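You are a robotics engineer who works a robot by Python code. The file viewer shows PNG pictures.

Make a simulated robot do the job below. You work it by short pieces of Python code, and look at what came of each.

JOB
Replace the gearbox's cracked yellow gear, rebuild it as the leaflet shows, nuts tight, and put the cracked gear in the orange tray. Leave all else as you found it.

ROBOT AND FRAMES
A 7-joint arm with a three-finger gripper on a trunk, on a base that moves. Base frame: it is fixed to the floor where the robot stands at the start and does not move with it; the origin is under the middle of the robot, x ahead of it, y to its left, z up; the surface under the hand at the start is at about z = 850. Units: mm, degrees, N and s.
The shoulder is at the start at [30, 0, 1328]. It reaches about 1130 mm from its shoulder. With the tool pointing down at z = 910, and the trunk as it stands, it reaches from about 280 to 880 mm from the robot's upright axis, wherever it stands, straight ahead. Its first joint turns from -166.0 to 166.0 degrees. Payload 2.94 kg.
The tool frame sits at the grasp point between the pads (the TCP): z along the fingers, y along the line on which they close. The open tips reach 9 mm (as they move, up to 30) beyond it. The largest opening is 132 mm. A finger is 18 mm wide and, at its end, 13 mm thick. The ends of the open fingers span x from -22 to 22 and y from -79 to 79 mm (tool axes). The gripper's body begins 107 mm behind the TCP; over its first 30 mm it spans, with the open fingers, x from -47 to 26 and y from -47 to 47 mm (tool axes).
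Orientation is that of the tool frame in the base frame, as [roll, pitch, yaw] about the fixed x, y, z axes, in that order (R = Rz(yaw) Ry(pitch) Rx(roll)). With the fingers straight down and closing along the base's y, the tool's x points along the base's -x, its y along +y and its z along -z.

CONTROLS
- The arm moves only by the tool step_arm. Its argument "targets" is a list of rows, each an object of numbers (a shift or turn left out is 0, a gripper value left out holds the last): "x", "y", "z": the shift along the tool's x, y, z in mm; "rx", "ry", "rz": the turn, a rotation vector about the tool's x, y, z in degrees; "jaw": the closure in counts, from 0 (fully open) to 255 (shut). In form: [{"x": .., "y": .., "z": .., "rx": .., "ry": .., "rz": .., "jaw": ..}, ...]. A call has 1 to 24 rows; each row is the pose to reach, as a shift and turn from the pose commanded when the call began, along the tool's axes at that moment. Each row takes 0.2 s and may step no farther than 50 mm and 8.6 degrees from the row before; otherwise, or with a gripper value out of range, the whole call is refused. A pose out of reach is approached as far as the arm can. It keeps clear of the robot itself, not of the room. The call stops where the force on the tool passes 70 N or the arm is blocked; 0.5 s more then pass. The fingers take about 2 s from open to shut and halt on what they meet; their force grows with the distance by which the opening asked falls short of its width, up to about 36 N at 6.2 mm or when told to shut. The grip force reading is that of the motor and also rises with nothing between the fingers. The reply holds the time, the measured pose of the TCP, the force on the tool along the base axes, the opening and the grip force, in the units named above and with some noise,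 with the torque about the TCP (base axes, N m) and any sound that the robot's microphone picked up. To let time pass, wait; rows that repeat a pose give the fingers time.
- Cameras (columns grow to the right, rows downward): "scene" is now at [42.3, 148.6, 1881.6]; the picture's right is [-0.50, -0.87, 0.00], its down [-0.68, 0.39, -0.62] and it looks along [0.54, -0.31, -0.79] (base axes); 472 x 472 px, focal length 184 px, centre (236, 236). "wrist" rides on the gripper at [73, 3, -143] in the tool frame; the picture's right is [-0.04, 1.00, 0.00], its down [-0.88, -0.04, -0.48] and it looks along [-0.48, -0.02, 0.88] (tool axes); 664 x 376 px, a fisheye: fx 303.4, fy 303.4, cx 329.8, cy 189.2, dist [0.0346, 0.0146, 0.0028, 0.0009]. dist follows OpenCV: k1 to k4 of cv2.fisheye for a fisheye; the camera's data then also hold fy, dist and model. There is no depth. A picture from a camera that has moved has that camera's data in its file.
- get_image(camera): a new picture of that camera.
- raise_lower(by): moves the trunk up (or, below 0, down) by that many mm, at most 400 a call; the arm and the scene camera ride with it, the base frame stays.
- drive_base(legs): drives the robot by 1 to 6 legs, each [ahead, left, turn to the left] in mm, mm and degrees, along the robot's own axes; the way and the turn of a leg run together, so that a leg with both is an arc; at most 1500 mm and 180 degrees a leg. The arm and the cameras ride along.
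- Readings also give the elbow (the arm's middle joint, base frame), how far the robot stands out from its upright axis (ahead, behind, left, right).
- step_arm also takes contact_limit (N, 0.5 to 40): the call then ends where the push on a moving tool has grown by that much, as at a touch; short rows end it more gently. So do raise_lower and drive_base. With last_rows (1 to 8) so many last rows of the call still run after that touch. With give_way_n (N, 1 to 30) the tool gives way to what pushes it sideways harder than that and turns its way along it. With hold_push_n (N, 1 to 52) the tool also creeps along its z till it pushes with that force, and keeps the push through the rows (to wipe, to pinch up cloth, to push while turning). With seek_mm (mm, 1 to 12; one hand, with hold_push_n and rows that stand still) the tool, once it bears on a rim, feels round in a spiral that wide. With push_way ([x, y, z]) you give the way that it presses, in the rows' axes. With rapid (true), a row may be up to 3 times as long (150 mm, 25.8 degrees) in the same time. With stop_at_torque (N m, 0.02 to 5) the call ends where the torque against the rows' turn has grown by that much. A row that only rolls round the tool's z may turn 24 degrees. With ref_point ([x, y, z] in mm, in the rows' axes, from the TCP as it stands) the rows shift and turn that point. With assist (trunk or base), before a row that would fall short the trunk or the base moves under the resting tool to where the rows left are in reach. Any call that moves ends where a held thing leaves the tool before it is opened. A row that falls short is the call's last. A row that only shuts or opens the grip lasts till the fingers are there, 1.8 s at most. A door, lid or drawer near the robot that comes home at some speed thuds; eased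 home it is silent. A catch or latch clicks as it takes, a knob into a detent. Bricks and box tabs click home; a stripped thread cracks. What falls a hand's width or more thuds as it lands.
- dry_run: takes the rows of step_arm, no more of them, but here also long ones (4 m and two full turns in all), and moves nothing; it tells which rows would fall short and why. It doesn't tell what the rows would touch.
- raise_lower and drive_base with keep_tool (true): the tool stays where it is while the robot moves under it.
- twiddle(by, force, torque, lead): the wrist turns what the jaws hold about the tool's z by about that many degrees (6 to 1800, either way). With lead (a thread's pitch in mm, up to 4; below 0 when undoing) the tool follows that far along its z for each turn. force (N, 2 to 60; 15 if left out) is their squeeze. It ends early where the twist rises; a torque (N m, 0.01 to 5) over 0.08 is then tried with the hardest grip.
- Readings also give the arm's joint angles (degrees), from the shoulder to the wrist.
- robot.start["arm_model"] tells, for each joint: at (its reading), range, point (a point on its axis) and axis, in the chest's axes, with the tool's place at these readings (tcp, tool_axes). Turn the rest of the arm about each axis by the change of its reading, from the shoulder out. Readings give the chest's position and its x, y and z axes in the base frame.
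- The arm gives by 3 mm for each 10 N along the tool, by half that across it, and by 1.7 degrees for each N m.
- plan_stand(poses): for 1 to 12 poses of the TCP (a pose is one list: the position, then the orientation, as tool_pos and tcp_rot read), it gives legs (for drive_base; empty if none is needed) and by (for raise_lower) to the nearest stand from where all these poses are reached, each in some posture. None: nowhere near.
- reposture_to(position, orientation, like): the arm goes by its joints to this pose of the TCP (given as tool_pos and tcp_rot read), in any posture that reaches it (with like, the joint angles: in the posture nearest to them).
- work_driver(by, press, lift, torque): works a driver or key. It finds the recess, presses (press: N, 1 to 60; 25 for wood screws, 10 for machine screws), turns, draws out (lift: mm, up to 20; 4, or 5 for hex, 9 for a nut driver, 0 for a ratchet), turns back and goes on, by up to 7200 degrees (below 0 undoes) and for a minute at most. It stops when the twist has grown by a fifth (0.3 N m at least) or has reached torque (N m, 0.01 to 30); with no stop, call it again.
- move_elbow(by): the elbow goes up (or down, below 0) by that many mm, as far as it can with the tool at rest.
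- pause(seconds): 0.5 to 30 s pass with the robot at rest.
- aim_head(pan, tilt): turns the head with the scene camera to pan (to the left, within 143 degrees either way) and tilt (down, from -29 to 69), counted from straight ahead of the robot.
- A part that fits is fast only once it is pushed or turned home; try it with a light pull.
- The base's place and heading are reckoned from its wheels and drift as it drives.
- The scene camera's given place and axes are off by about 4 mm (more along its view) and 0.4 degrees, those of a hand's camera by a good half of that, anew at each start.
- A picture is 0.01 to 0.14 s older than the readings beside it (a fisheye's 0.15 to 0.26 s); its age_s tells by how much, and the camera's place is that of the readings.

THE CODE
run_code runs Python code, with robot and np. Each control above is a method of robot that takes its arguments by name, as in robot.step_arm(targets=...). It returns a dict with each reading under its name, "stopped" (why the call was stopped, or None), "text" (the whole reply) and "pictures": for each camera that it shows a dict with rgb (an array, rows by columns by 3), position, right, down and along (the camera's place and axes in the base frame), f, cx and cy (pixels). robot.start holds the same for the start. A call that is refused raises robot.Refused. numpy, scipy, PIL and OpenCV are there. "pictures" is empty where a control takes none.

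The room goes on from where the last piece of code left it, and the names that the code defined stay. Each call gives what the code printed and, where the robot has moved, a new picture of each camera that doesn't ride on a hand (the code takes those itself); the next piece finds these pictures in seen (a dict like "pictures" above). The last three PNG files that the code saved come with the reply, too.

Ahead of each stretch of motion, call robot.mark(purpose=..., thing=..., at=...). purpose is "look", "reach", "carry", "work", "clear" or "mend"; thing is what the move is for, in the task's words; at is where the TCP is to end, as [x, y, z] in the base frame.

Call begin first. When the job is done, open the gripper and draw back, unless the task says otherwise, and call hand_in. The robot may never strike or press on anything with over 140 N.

Request:
begin()

```text
The code runs in /workdir/runs/start0.
t: 0.0
tool_pos: [385.3, -364.8, 1115.7]
tcp_rot: [179.9, -0.2, -180.0]
ft_force: [0.9, 0.1, 0.0]
ft_torque: [-0.06, 0.03, 0.02]
opening: 131.9
finger_force: 0.1
joint angles: [46.0, 11.8, 28.8, 102.2, 0.1, 37.2, -46.1]
elbow: [185.5, -160.9, 1689.0]
trunk travel left (down, up): [-392.0, 148.0]
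robot x, y, heading: [0.0, 0.2, 0.4]
stands out: [452.0, 270.0, 270.0, 454.0]
chest position: [4.5, -3.0, 1327.4]
chest axes: [[1.0, 0.0, -0.0032], [0.0, 1.0, 0.0018], [0.0032, -0.0018, 1.0]]
head pan, tilt: [-29.8, 51.5]
at 0 s; pictures: scene
```

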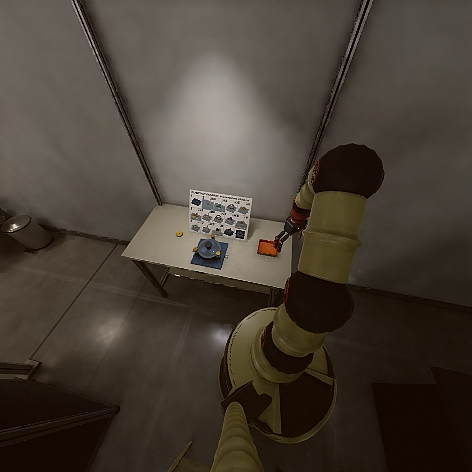

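```python
import cv2, json
from PIL import Image
print(robot.start.keys())
print(robot.start['arm_model'])
def save(p,name,scale=1,crop=None):
    im=p['rgb'] if isinstance(p,dict) else p
    if crop: im=im[crop[1]:crop[3],crop[0]:crop[2]]
    im=cv2.resize(im,None,fx=scale,fy=scale,interpolation=cv2.INTER_CUBIC)
    Image.fromarray(im).save(name)
r=robot.get_image(camera='scene'); print(r.keys())
s0=r['pictures']['scene']
print({k:v for k,v in s0.items() if k!='rgb'})
save(s0,'s0.png',6,(130,170,320,300))
w0=robot.get_image(camera='wrist')['pictures']['wrist']
print({k:v for k,v in w0.items() if k!='rgb'})
save(w0,'w0.png',2)
```

```text
dict_keys(['stopped', 'text', 't', 'tool_pos', 'tcp_rot', 'ft_force', 'ft_torque', 'opening', 'finger_force', 'joint angles', 'elbow', 'trunk travel left (down, up)', 'robot x, y, heading', 'stands out', 'chest position', 'chest axes', 'head pan, tilt', 'pictures', 'arm_model'])
{'at': [45.98, 11.76, 28.77, 102.19, 0.09, 37.15, -46.06], 'range': [[-164.0, 164.0], [-84.0, 118.0], [-26.0, 95.0], [2.0, 147.0], [-164.0, 164.0], [-115.0, 115.0], [-172.0, 172.0]], 'point': [[26.3, 2.1, -176.8], [25.8, 2.4, 1.2], [56.7, -30.0, 220.2], [179.2, -156.9, 363.8], [258.0, -238.4, 284.2], [376.9, -361.0, 61.5], [377.3, -361.2, -8.5]], 'axis': [[0.0032, -0.0018, -1.0], [0.7191, 0.6949, 0.001], [0.7191, 0.6949, 0.001], [0.7191, 0.6949, 0.001], [0.4234, -0.437, -0.7936], [0.72, 0.694, 0.0019], [0.0053, -0.0027, -1.0]], 'slides': [False, False, False, False, False, False, False], 'tcp': [378.3, -361.8, -206.5], 'tool_axes': [[-1.0, -0.0001, -0.0053], [-0.0001, 1.0, -0.0027], [0.0053, -0.0027, -1.0]]}
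dict_keys(['stopped', 'text', 'taken', 'pictures'])
{'position': array([  42.3,  148.6, 1881.6]), 'right': array([-0.4975, -0.8675,  0.    ]), 'down': array([-0.6811,  0.3906, -0.6193]), 'along': array([ 0.5372, -0.3081, -0.7852]), 'f': 184.0, 'cx': 236.0, 'cy': 236.0, 'age_s': 0.024}
{'position': array([ 313.3, -362.4, 1259.3]), 'right': array([ 0.0423,  0.9991, -0.0014]), 'down': array([ 0.8796, -0.0366,  0.4742]), 'along': array([ 0.4737, -0.0213, -0.8804]), 'f': 303.4, 'cx': 329.8, 'cy': 189.2, 'fy': 303.4, 'dist': array([0.0346, 0.0146, 0.0028, 0.0009]), 'model': 'fisheye', 'age_s': 0.246}
at 0 s; pictures: s0.png, w0.png
```

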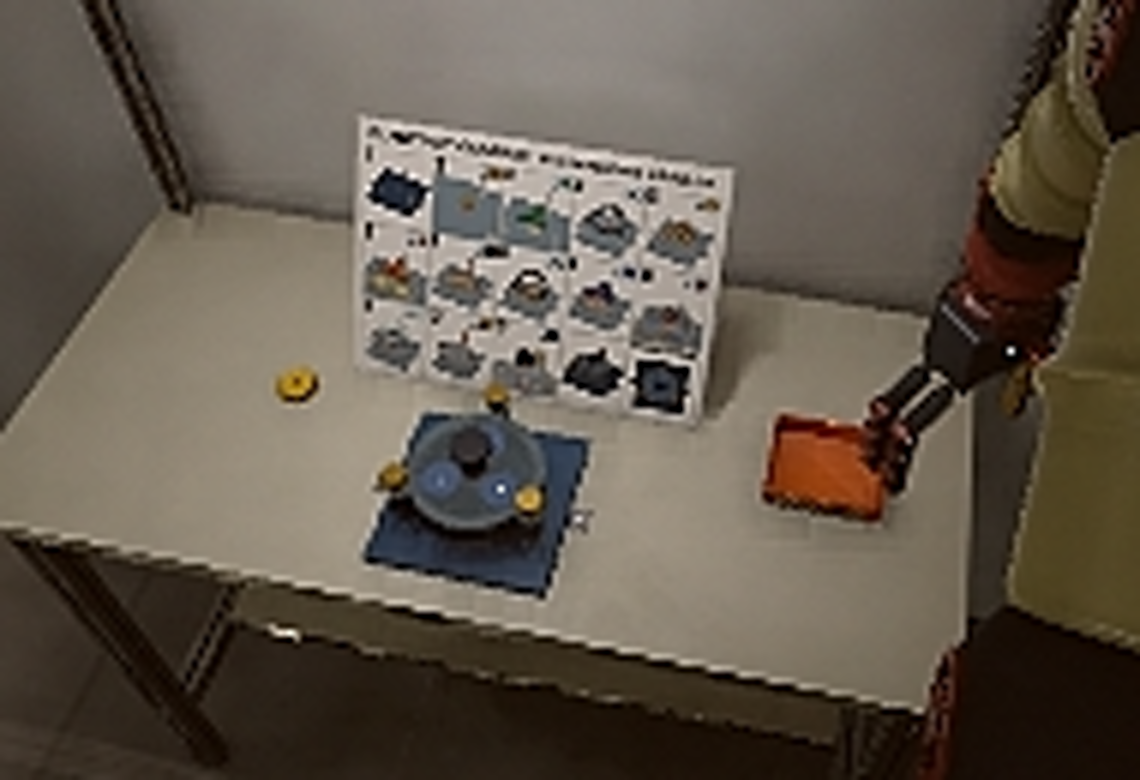

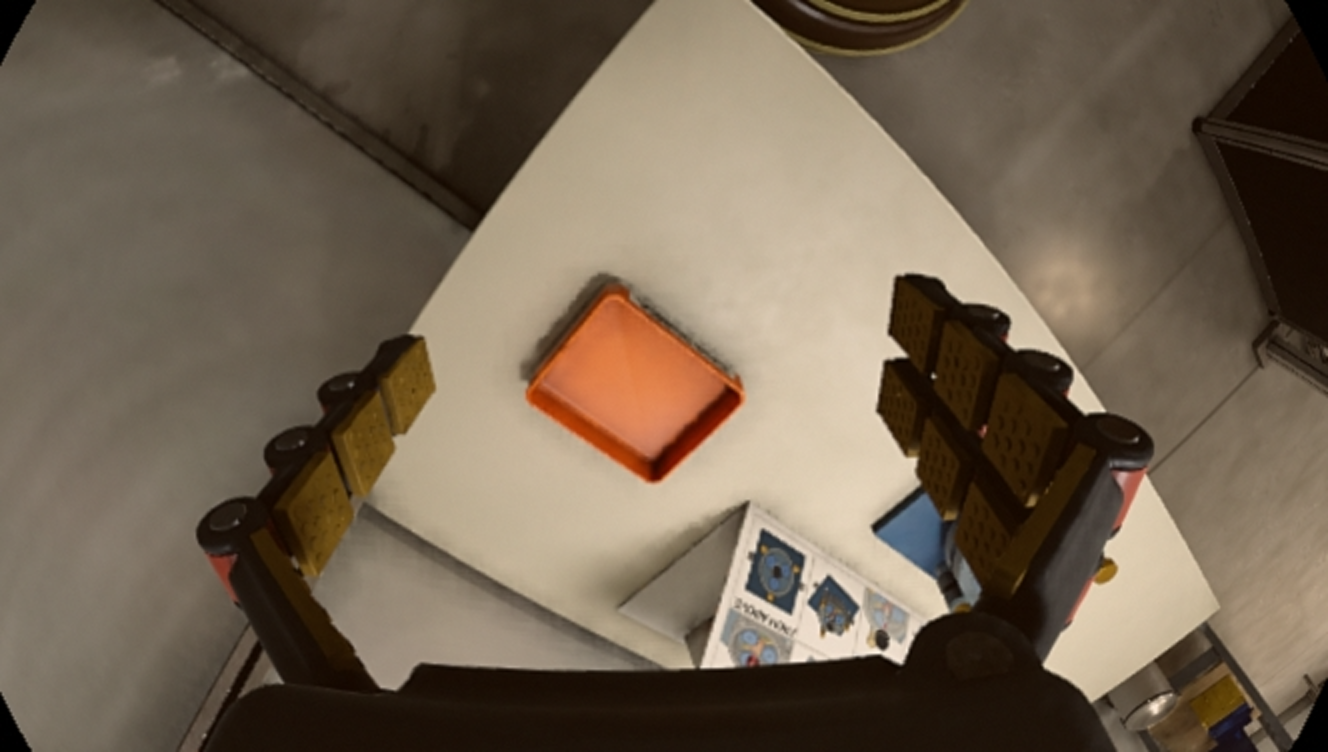

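```python
from scipy.spatial.transform import Rotation as Rot
def ray(p,u,v):
    if p.get('model')=='fisheye':
        x=(u-p['cx'])/p['f']; y=(v-p['cy'])/p['fy']
        td=np.hypot(x,y); th=td; k=p['dist']
        for _ in range(20):
            f=th*(1+k[0]*th**2+k[1]*th**4+k[2]*th**6+k[3]*th**8)-td
            df=1+3*k[0]*th**2+5*k[1]*th**4+7*k[2]*th**6+9*k[3]*th**8
            th-=f/df
        s=np.sin(th)/max(td,1e-9)
        d=x*s*p['right']+y*s*p['down']+np.cos(th)*p['along']
    else:
        d=(u-p['cx'])/p['f']*p['right']+(v-p['cy'])/p['f']*p['down']+p['along']
    return d/np.linalg.norm(d)
def onz(p,u,v,z):
    d=ray(p,u,v); o=p['position']; return o+d*(z-o[2])/d[2]
def proj(p,P):
    P=np.asarray(P,float); q=P-p['position']
    x=q@p['right']; y=q@p['down']; z=q@p['along']
    if p.get('model')=='fisheye':
        r=np.hypot(x,y); th=np.arctan2(r,z); k=p['dist']
        td=th*(1+k[0]*th**2+k[1]*th**4+k[2]*th**6+k[3]*th**8)
        s=td/np.maximum(r,1e-9)
        return np.stack([p['cx']+p['f']*x*s,p['cy']+p['fy']*y*s],-1)
    return np.stack([p['cx']+p['f']*x/z,p['cy']+p['f']*y/z],-1)
def S(u,v,z=850): return onz(s0,130+(u+.5)/6-.5,170+(v+.5)/6-.5,z).round(0)
for n,a in dict(gear=(297,385,858),plateFL=(365,560),plateFR=(545,597),plateBR=(590,440),plateBL=(424,413),leafL=(358,372),leafR=(698,425),tray=(828,470),tFL=(0,530),tBL=(168,203),tFR=(960,715),knob=(472,445,950),nut1=(392,477,920),nut2=(528,498,920),nut3=(497,395,920)).items(): print(n,S(*a))
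for n,(u,v) in dict(tray1=(617,290),tray2=(742,395),tray3=(655,482),tray4=(528,395)).items(): print(n,onz(w0,u/2,v/2,875).round())
for n,(u,v) in dict(leafR=(750,503),plate=(873,528),plate2=(940,578),tc=(360,503),tc2=(1219,607),gear=(1105,570),leafback=(620,607)).items(): print(n,onz(w0,u/2,v/2,850).round())
```

```text
gear [963.  90. 858.]
plateFL [703. 106. 850.]
plateFR [568. -41. 850.]
plateBR [ 723. -177.  850.]
plateBL [855. -26. 850.]
leafL [953.  19. 850.]
leafR [ 679. -297.  850.]
tray [ 552. -391.  850.]
tFL [936. 437. 850.]
tBL [1371.  137.  850.]
tFR [ 253. -332.  850.]
knob [712. -36. 950.]
nut1 [738.  48. 920.]
nut2 [643. -64. 920.]
nut3 [783. -95. 920.]
tray1 [ 451. -397.  875.]
tray2 [ 536. -312.  875.]
tray3 [ 614. -379.  875.]
tray4 [ 530. -470.  875.]
leafR [ 661. -298.  850.]
plate [ 702. -178.  850.]
plate2 [784. -87. 850.]
tc [ 656. -663.  850.]
tc2 [960. 455. 850.]
gear [815. 148. 850.]
leafback [ 796. -424.  850.]
at 0 s; pictures: none, as the robot has not moved
```

```python
im=s0['rgb'].astype(float); im=(255*(im/255)**0.55).astype(np.uint8)
pts=[]
for t in np.linspace(0,1,3):
    for a in np.linspace(0,2*np.pi,60):
        pts.append([266*t+270*np.cos(a),299*t+270*np.sin(a),0])
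im=cv2.resize(im,None,fx=2.5,fy=2.5,interpolation=cv2.INTER_CUBIC)
for u,v in proj(s0,np.array(pts)): cv2.circle(im,(int(u*2.5),int(v*2.5)),1,(0,255,0),-1)
Image.fromarray(im).save('s0f.png')
print(onz(s0,118,408,0),onz(s0,40,362,0),onz(s0,373,383,0),onz(s0,166,296,0))
print(robot.plan_stand(poses=[[712,-36,900,180,0,138],[963,90,860,180,0,138],[540,-390,880,180,0,138]]))
```

```text
[345.16398116 994.64096505   0.        ] [9.77027529e+02 1.52321592e+03 2.27373675e-13] [-512.43484597 -795.09813213    0.        ] [1003.6776109   433.17476739    0.        ]
{'stopped': None, 'text': 'legs: [[300.0, 0.0, 0.0]]\nby: 0.0', 'legs': [[300.0, 0.0, 0.0]], 'by': 0.0, 'pictures': {}}
at 0 s; pictures: scene, s0f.png
```

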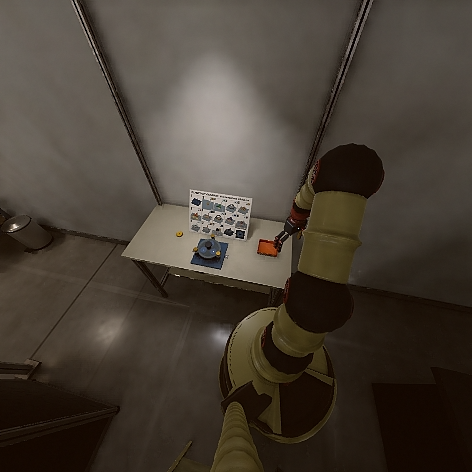

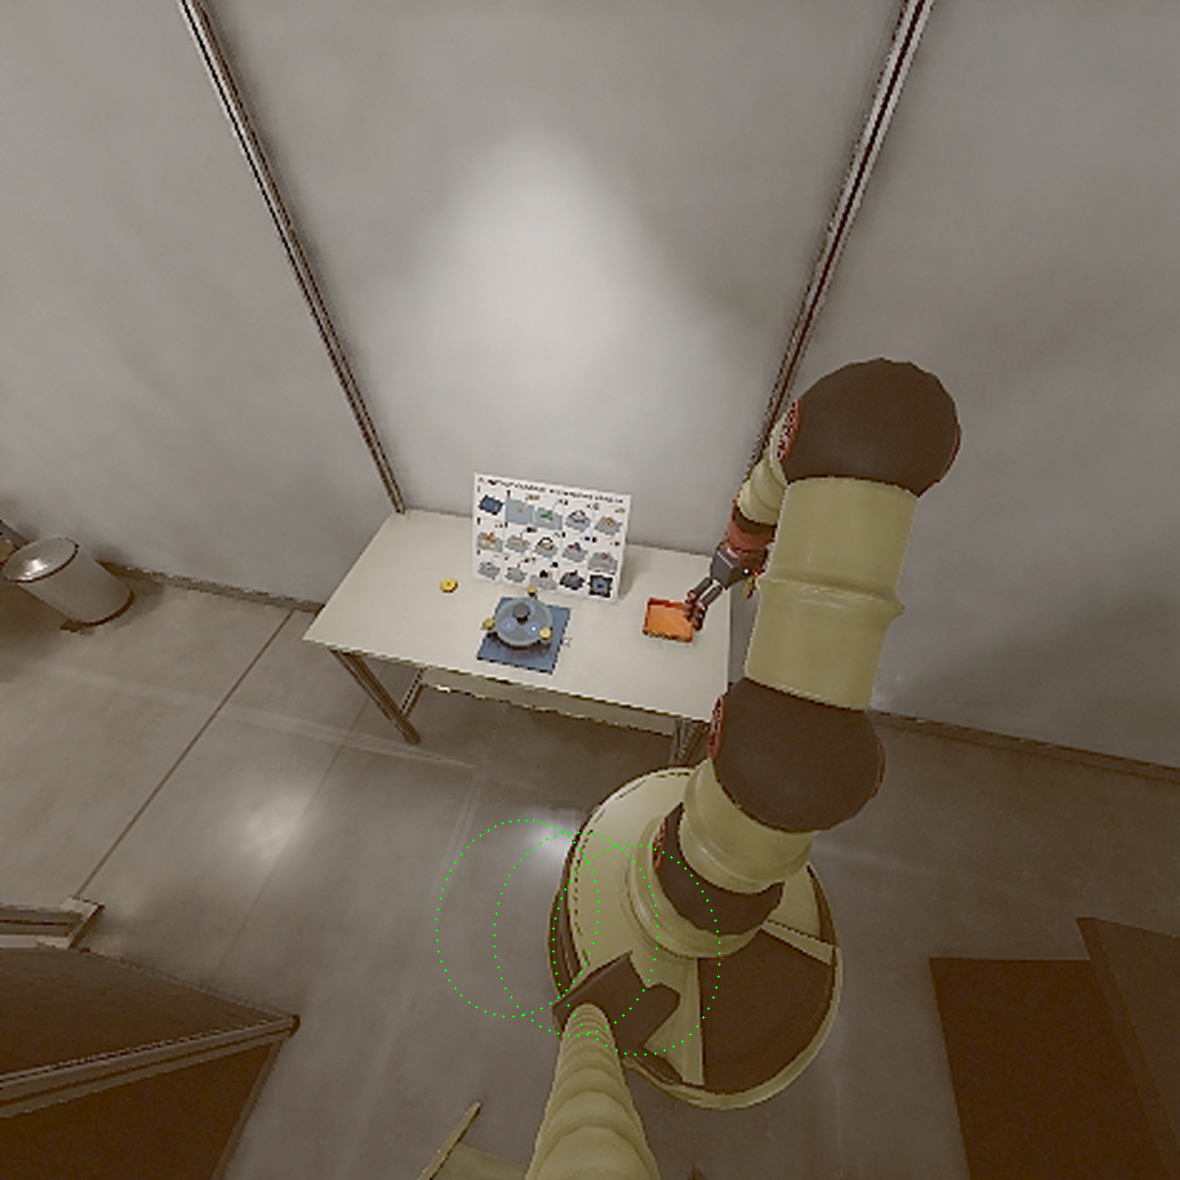

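```python
robot.mark(purpose='reach',thing='gearbox',at=[651,-66,1116])
r=robot.drive_base(legs=[[268,297,0]]); print(r['text'])
last=r
w1=robot.get_image(camera='wrist')['pictures']['wrist']; save(w1,'w1.png',2)
```

```text
t: 3.2
tool_pos: [652.0, -72.2, 1116.1]
tcp_rot: [179.9, -0.2, -179.7]
ft_force: [1.0, 0.3, -1.0]
ft_torque: [-0.01, -0.03, 0.02]
opening: 131.9
finger_force: 0.0
joint angles: [45.9, 11.8, 28.8, 102.1, 0.0, 37.2, -46.0]
elbow: [448.6, 130.4, 1687.0]
trunk travel left (down, up): [-392.0, 148.0]
robot x, y, heading: [261.4, 289.5, 0.7]
stands out: [453.0, 302.0, 271.0, 454.0]
chest position: [268.2, 287.0, 1327.7]
chest axes: [[1.0, 0.0065, -0.0036], [-0.0065, 1.0, 0.0015], [0.0036, -0.0015, 1.0]]
head pan, tilt: [-29.8, 51.5]
at 3 s; pictures: scene, w1.png
```

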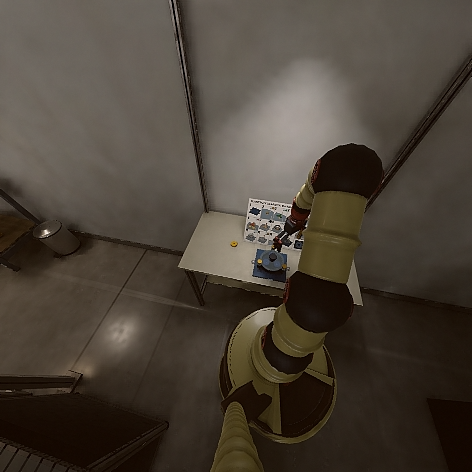

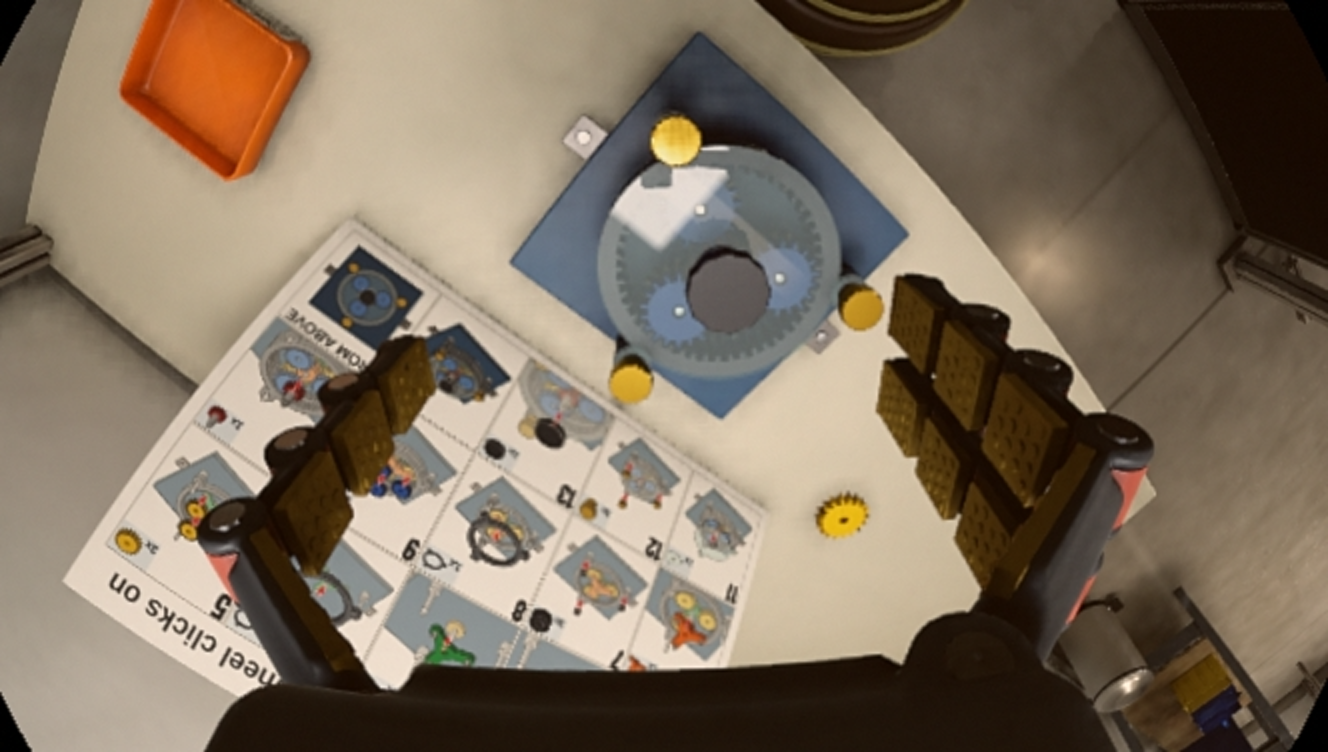

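```python
def tri(obs):
    A=np.zeros((3,3)); b=np.zeros(3)
    for p,u,v in obs:
        d=ray(p,u,v); M=np.eye(3)-np.outer(d,d); A+=M; b+=M@p['position']
    X=np.linalg.solve(A,b)
    return X,[np.round(proj(p,X)-[u,v],1).tolist() for p,u,v in obs]
def s0uv(u,v): return (s0,130+(u+.5)/6-.5,170+(v+.5)/6-.5)
print('leafTR',tri([s0uv(735,168),(w1,63/2,580/2)]))
for n,(u,v) in dict(leafBR=(352,218),leafBL=(765,510),gear=(843,517),pFR=(699,32),pFL=(908,234),pBL=(722,418),pBR=(511,262),tabR=(584,137),tabL=(821,336)).items(): print(n,onz(w1,u/2,v/2,850).round(),onz(w1,u/2,v/2,860).round())
print('knob',tri([s0uv(472,445),(w1,729/2,292/2)]))
print('nutR',tri([s0uv(528,498),(w1,676/2,140/2)]))
print('nutL',tri([s0uv(392,477),(w1,862/2,307/2)]))
print('nutB',tri([s0uv(497,395),(w1,631/2,381/2)]))
save(w1,'w1c.png',4,(240,0,470,220))
```

```text
leafTR (array([ 769.09368897, -389.04014762, 1120.94430169]), [[0.6, 1.1], [0.8, 7.4]])
leafBR [ 656. -298.  850.] [ 654. -292.  860.]
leafBL [933.  11. 850.] [924.   9. 860.]
gear [947.  85. 850.] [938.  81. 860.]
pFR [550. -44. 850.] [550. -44. 860.]
pFL [686. 106. 850.] [683. 101. 860.]
pBL [835. -29. 850.] [828. -30. 860.]
pBR [ 699. -180.  850.] [ 696. -177.  860.]
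tabR [ 615. -121.  850.] [ 614. -119.  860.]
tabL [765.  45. 850.] [761.  42. 860.]
knob (array([685.77950133, -34.47955975, 979.36359619]), [[1.0, 0.4], [4.8, 4.4]])
nutR (array([610.15027258, -58.10903556, 969.00498714]), [[0.9, -0.0], [5.3, 2.3]])
nutL (array([711.52423005,  47.06805038, 944.71189199]), [[1.1, 0.8], [3.7, 5.8]])
nutB (array([736.99029681, -85.78119942, 972.80081687]), [[1.0, 0.3], [4.7, 3.7]])
at 3 s; pictures: w1c.png
```

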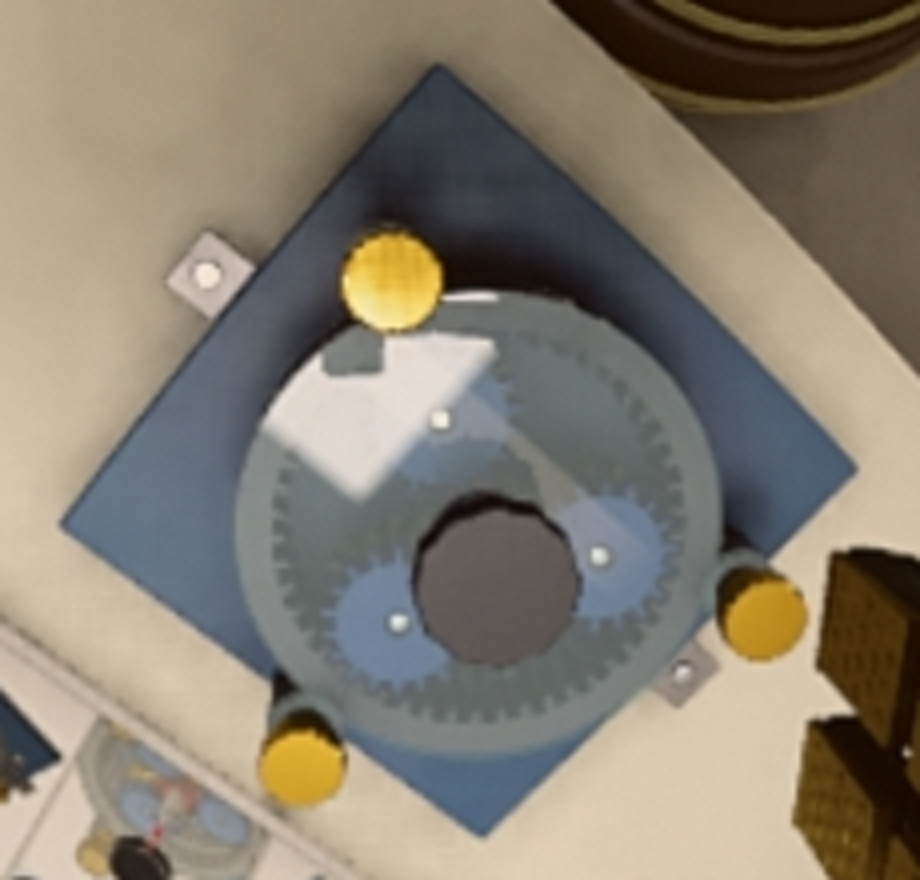

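```python
from scipy.spatial.transform import Slerp
TH=-41.9
F=np.array([np.cos(np.radians(TH)),np.sin(np.radians(TH)),0]); L=np.array([-F[1],F[0],0]); Z=np.array([0,0,1.])
def Rm(rpy): return Rot.from_euler('xyz',rpy,degrees=True).as_matrix()
def Rdown(az,pitch=0):
    # az: base azimuth that the tool's -x points to; pitch: fingers tipped toward az
    return Rot.from_euler('z',az,degrees=True).as_matrix()@Rot.from_euler('y',-pitch,degrees=True).as_matrix()@np.diag([-1.,1,-1])
cmd={'p':np.array(last['tool_pos'],float),'R':Rm(last['tcp_rot'])}
LOG=[]
def sync(r):
    cmd['p']=np.array(r['tool_pos'],float); cmd['R']=Rm(r['tcp_rot'])
def brief(r):
    print('t',r['t'],'pos',r['tool_pos'],'rot',r['tcp_rot'],'F',r['ft_force'],'T',r['ft_torque'],'open',r['opening'],'gf',r['finger_force'],'stop',r['stopped'])
    print('  q',r['joint angles'])
    known=('t:','tool_pos','tcp_rot','ft_force:','ft_torque:','opening','finger_force','joint angles','elbow','trunk travel','robot x','stands out','chest','head pan')
    for l in r['text'].split('\n'):
        if not l.startswith(known): print('  >>',l)
def mkrows(poses):
    rows=[]
    for p,R,j in poses:
        d=cmd['R'].T@(p-cmd['p']); rv=Rot.from_matrix(cmd['R'].T@R).as_rotvec(degrees=True)
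        row=dict(x=float(d[0]),y=float(d[1]),z=float(d[2]),rx=float(rv[0]),ry=float(rv[1]),rz=float(rv[2]))
        if j is not None: row['jaw']=float(j)
        rows.append(row)
    return rows
def path(wps,step=40,astep=8):
    # wps: list of (p,R,jaw[,step]); R None keeps the last
    out=[]; p0=cmd['p']; R0=cmd['R']
    for w in wps:
        p1=np.array(w[0],float) if w[0] is not None else p0; R1=w[1] if w[1] is not None else R0; j=w[2] if len(w)>2 else None
        st=w[3] if len(w)>3 else step
        ang=Rot.from_matrix(R0.T@R1).magnitude()*180/np.pi
        n=max(1,int(np.ceil(np.linalg.norm(p1-p0)/st-1e-6)),int(np.ceil(ang/astep-1e-6)))
        sl=Slerp([0,1],Rot.from_matrix([R0,R1]))
        for i in range(1,n+1): out.append((p0+(p1-p0)*i/n,sl(i/n).as_matrix(),j))
        p0,R0=p1,R1
    return out
def run(poses,show=True,**kw):
    global last
    for k in range(0,len(poses),24):
        ch=poses[k:k+24]
        r=robot.step_arm(targets=mkrows(ch),**kw); last=r; LOG.append(r['text'])
        if r['stopped'] or 'hold_push_n' in kw or 'give_way_n' in kw:
            sync(r)
            if r['stopped']: break
        else: cmd['p'],cmd['R']=ch[-1][0].copy(),ch[-1][1].copy()
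    if show: brief(r)
    return r
def go(*wps,step=40,astep=8,show=True,**kw): return run(path(wps,step,astep),show,**kw)
PICS={}
def shot(name,scale=2,crop=None,n=1):
    import time
    time.sleep(0.35)
    ps=[robot.get_image(camera='wrist')['pictures']['wrist'] for _ in range(n)]
    p=dict(ps[-1])
    if n>1:
        p['rgb']=np.mean([q['rgb'] for q in ps],0).round().astype(np.uint8)
        for k in('position','right','down','along'): p[k]=np.mean([q[k] for q in ps],0)
    p['tcp']=np.array(last['tool_pos']); p['R']=Rm(last['tcp_rot'])
    PICS[name]=p
    if scale: save(p,name+'.png',scale,crop)
    return p
CAM=np.array([73,3,-143.])
LC=np.array([850,-189,985.]); LN=-np.cos(np.radians(28))*F+np.sin(np.radians(28))*Z
Rv=Rdown(TH,35)
def viewpose(l,d,up=0):
    c=LC+L*l+LN*d+up*Z
    return c-Rv@CAM
print(viewpose(-85,245,-5),viewpose(85,245,-5))
print(robot.dry_run(targets=mkrows([(viewpose(-85,245,-5),Rv,None),(viewpose(85,245,-5),Rv,None)]))['text'])
robot.mark(purpose='look',thing='leaflet',at=viewpose(-85,245,-5).round().tolist())
go((viewpose(-85,245,-5),Rv))
p=shot('l1',0,n=4); save(p['rgb'][::-1,::-1].copy(),'l1.png',2.5)
```

```text
[ 735.77756692 -204.74413387 1019.7528704 ] [ 849.30910135  -78.21117101 1019.7528704 ]
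every row is in reach
t 5.9 pos [735.4, -204.5, 1022.5] rot [-179.7, 35.1, 138.3] F [0.3, 0.5, -0.3] T [0.02, 0.0, 0.01] open 131.9 gf 0.1 stop None
  q [50.8, -0.7, 81.1, 62.4, 65.0, 5.3, -72.1]
  >> joints allow a turn about the tool's z of: [340.0, -140.0]
at 6 s; pictures: scene, l1.png
```

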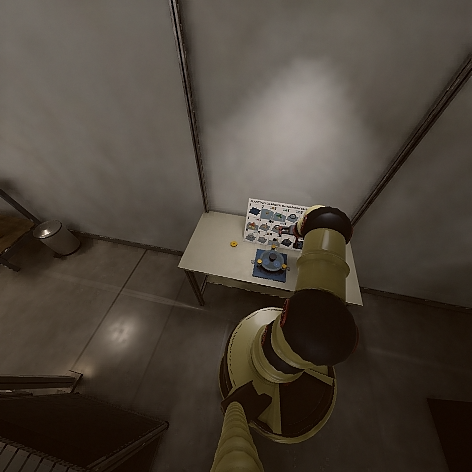

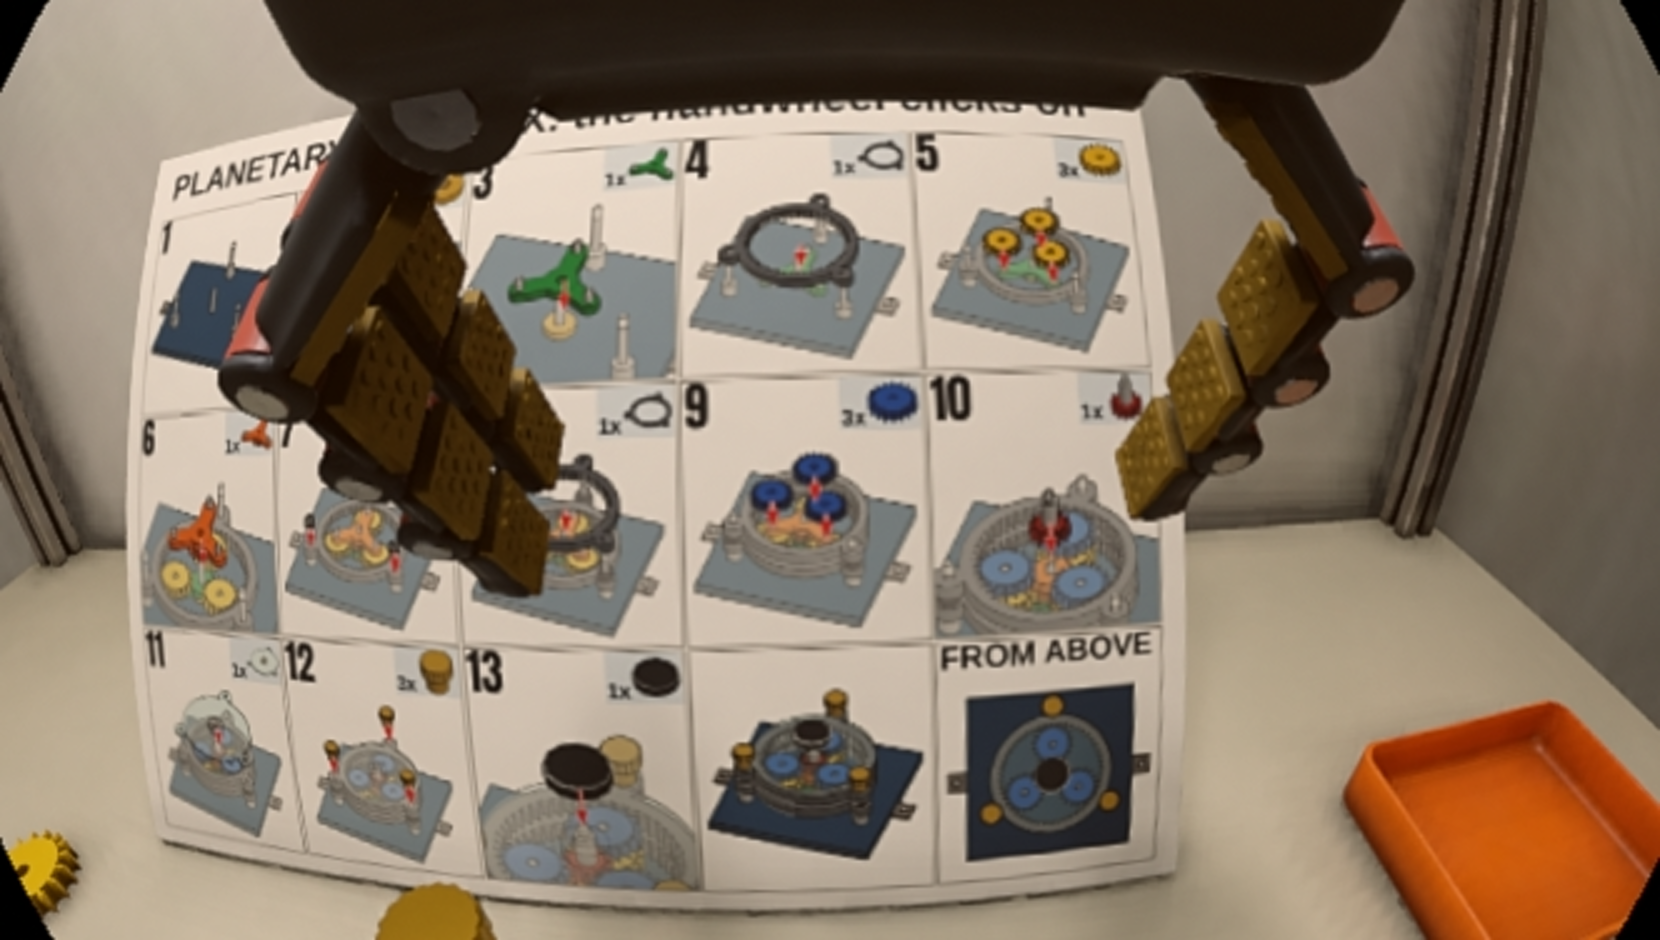

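```python
p=shot('l1',0,n=12); im=p['rgb'][::-1,::-1].copy()
save(im,'l1a.png',6,(265,45,475,260)); save(im,'l1b.png',6,(185,250,475,365))
robot.mark(purpose='look',thing='leaflet',at=viewpose(95,245,-5).round().tolist())
go((viewpose(95,245,-5),Rv))
p=shot('l2',0,n=12); save(p['rgb'][::-1,::-1].copy(),'l2.png',2.5)
```

```text
t 7.5 pos [851.1, -71.5, 1020.5] rot [-179.8, 34.9, 138.2] F [-0.4, -0.2, -0.3] T [-0.04, -0.03, 0.01] open 131.9 gf 0.2 stop None
  q [30.7, 6.7, 68.0, 72.9, 71.4, -7.1, -61.9]
  >> joints allow a turn about the tool's z of: [310.0, -150.0]
at 8 s; pictures: scene, l1a.png, l1b.png, l2.png
```

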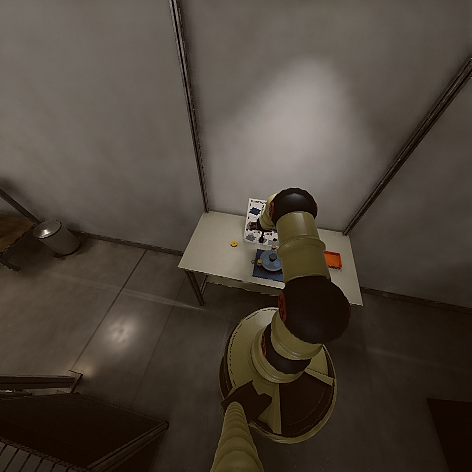

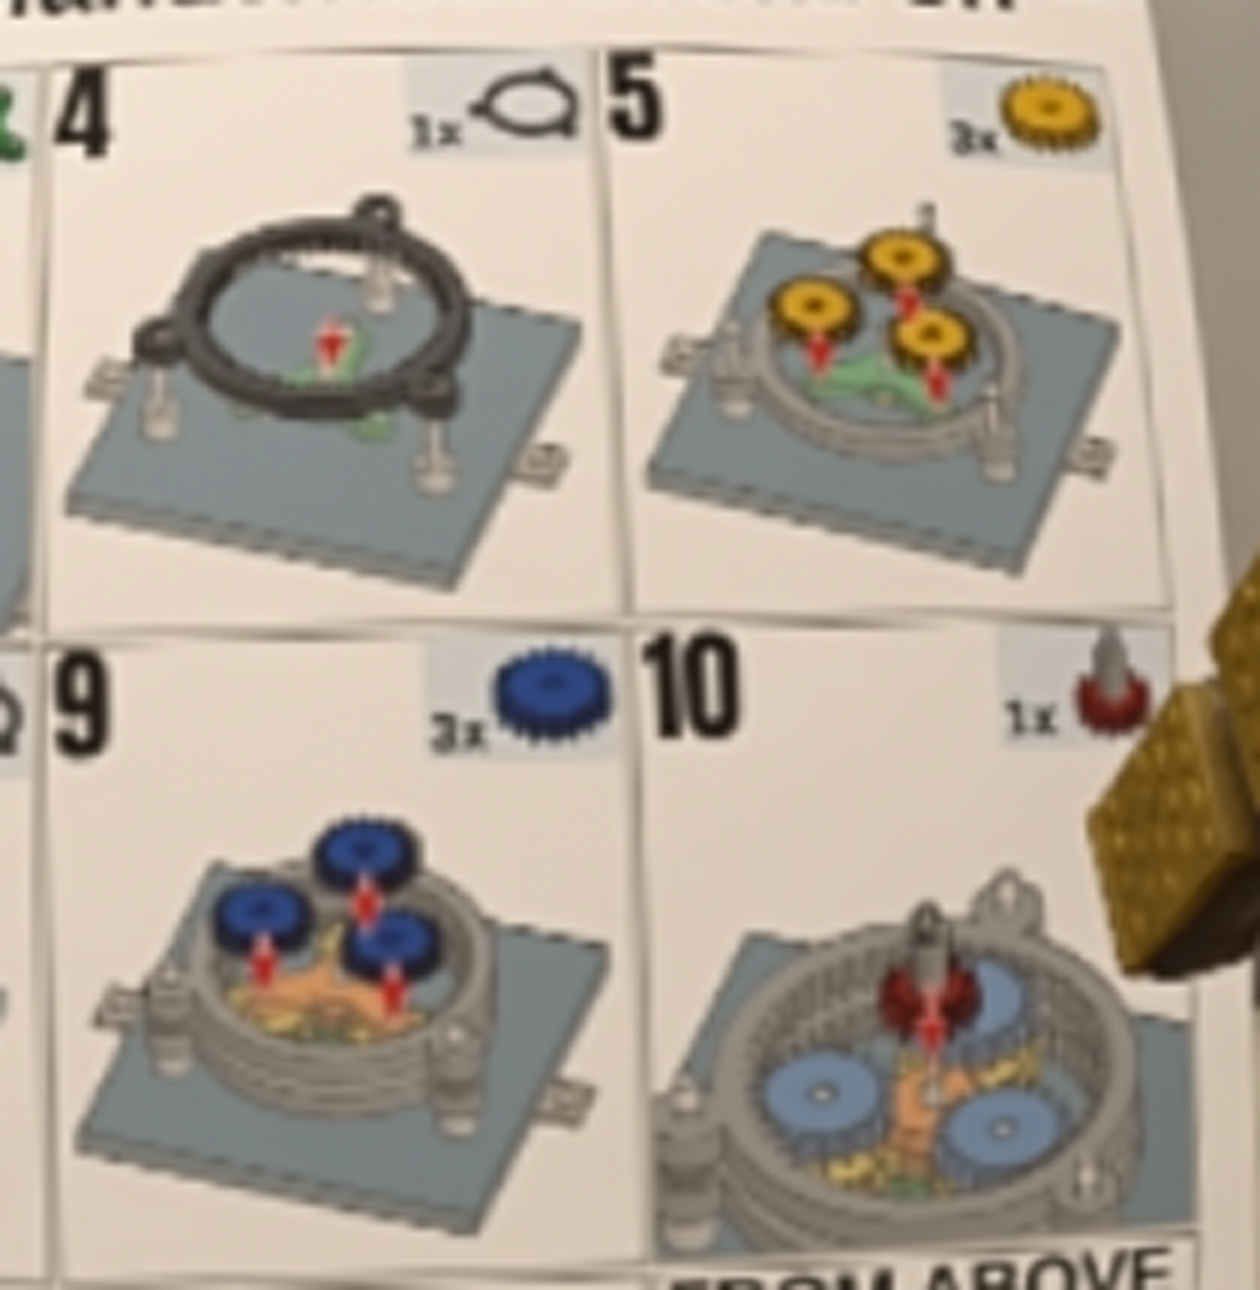

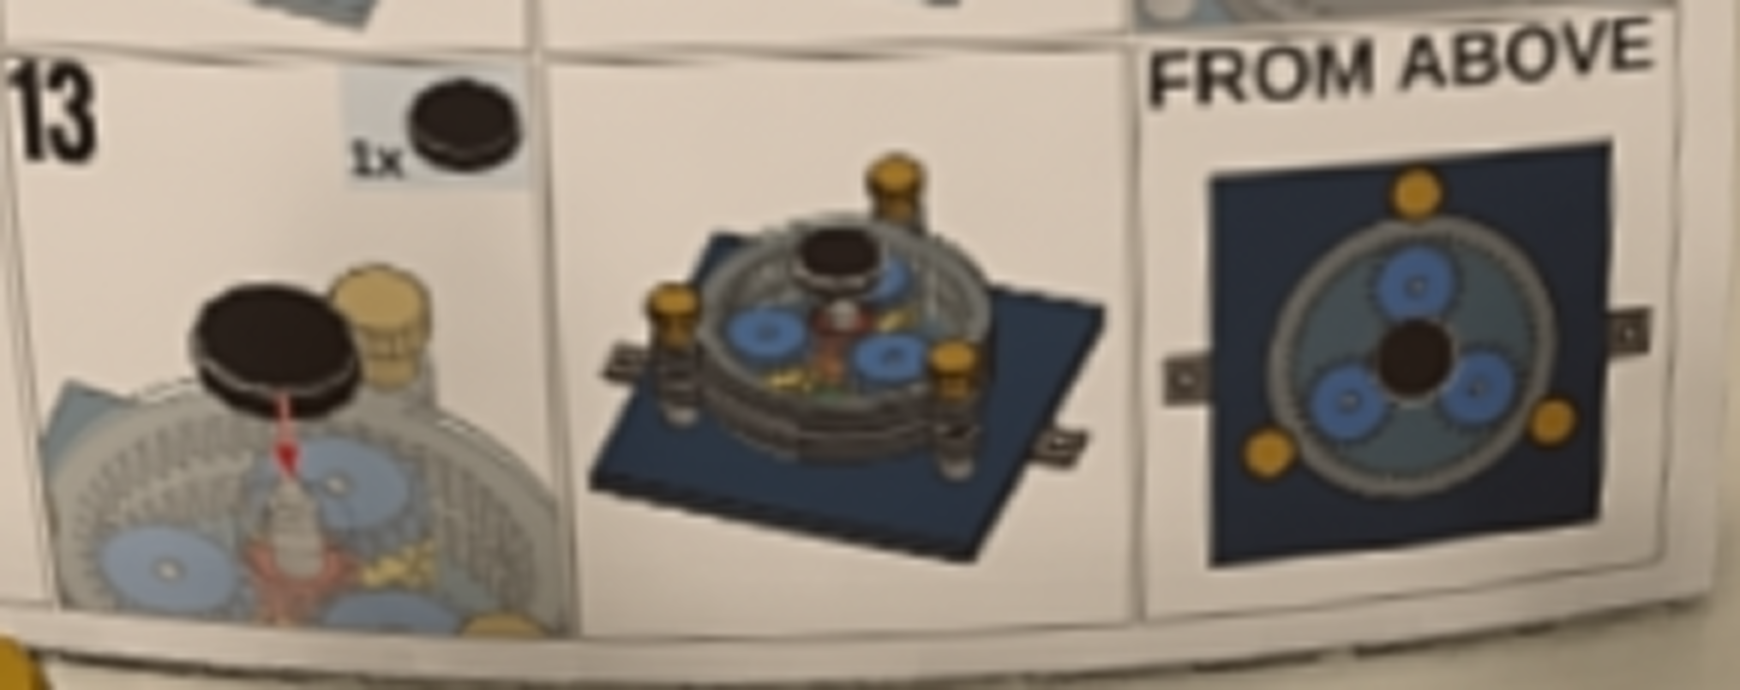

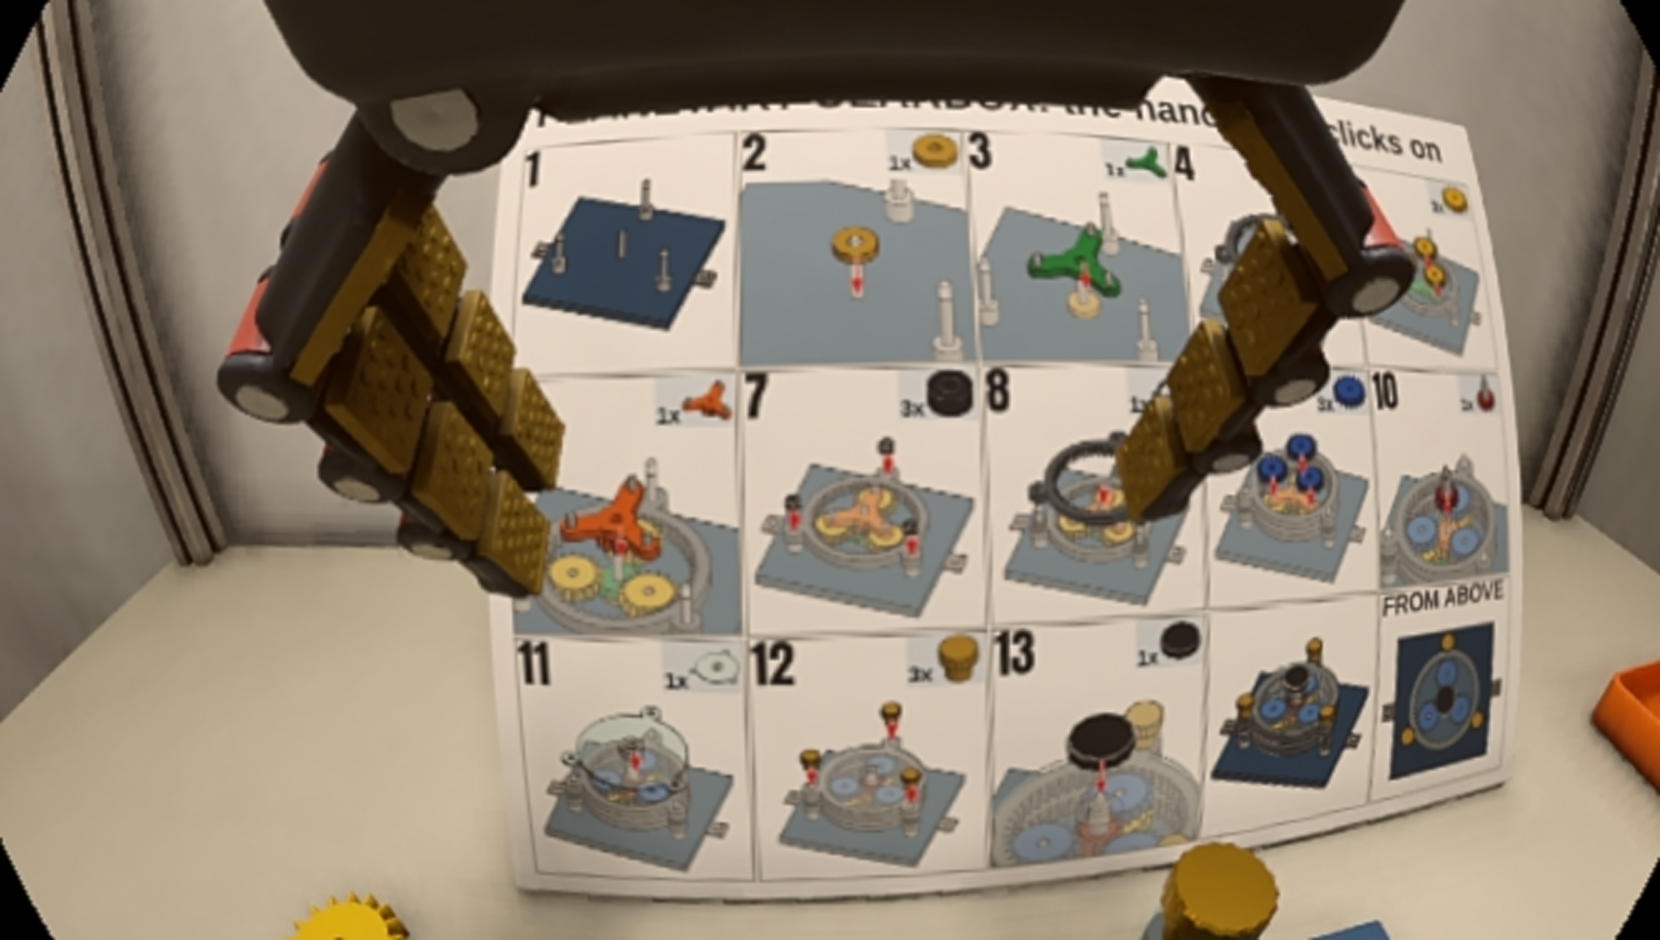

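```python
im=PICS['l2']['rgb'][::-1,::-1].copy()
save(im,'l2a.png',7,(200,145,420,260)); save(im,'l2b.png',7,(200,250,480,360)); save(im,'l2c.png',7,(200,45,480,150))
```

```text
at 8 s; pictures: l2a.png, l2b.png, l2c.png
```

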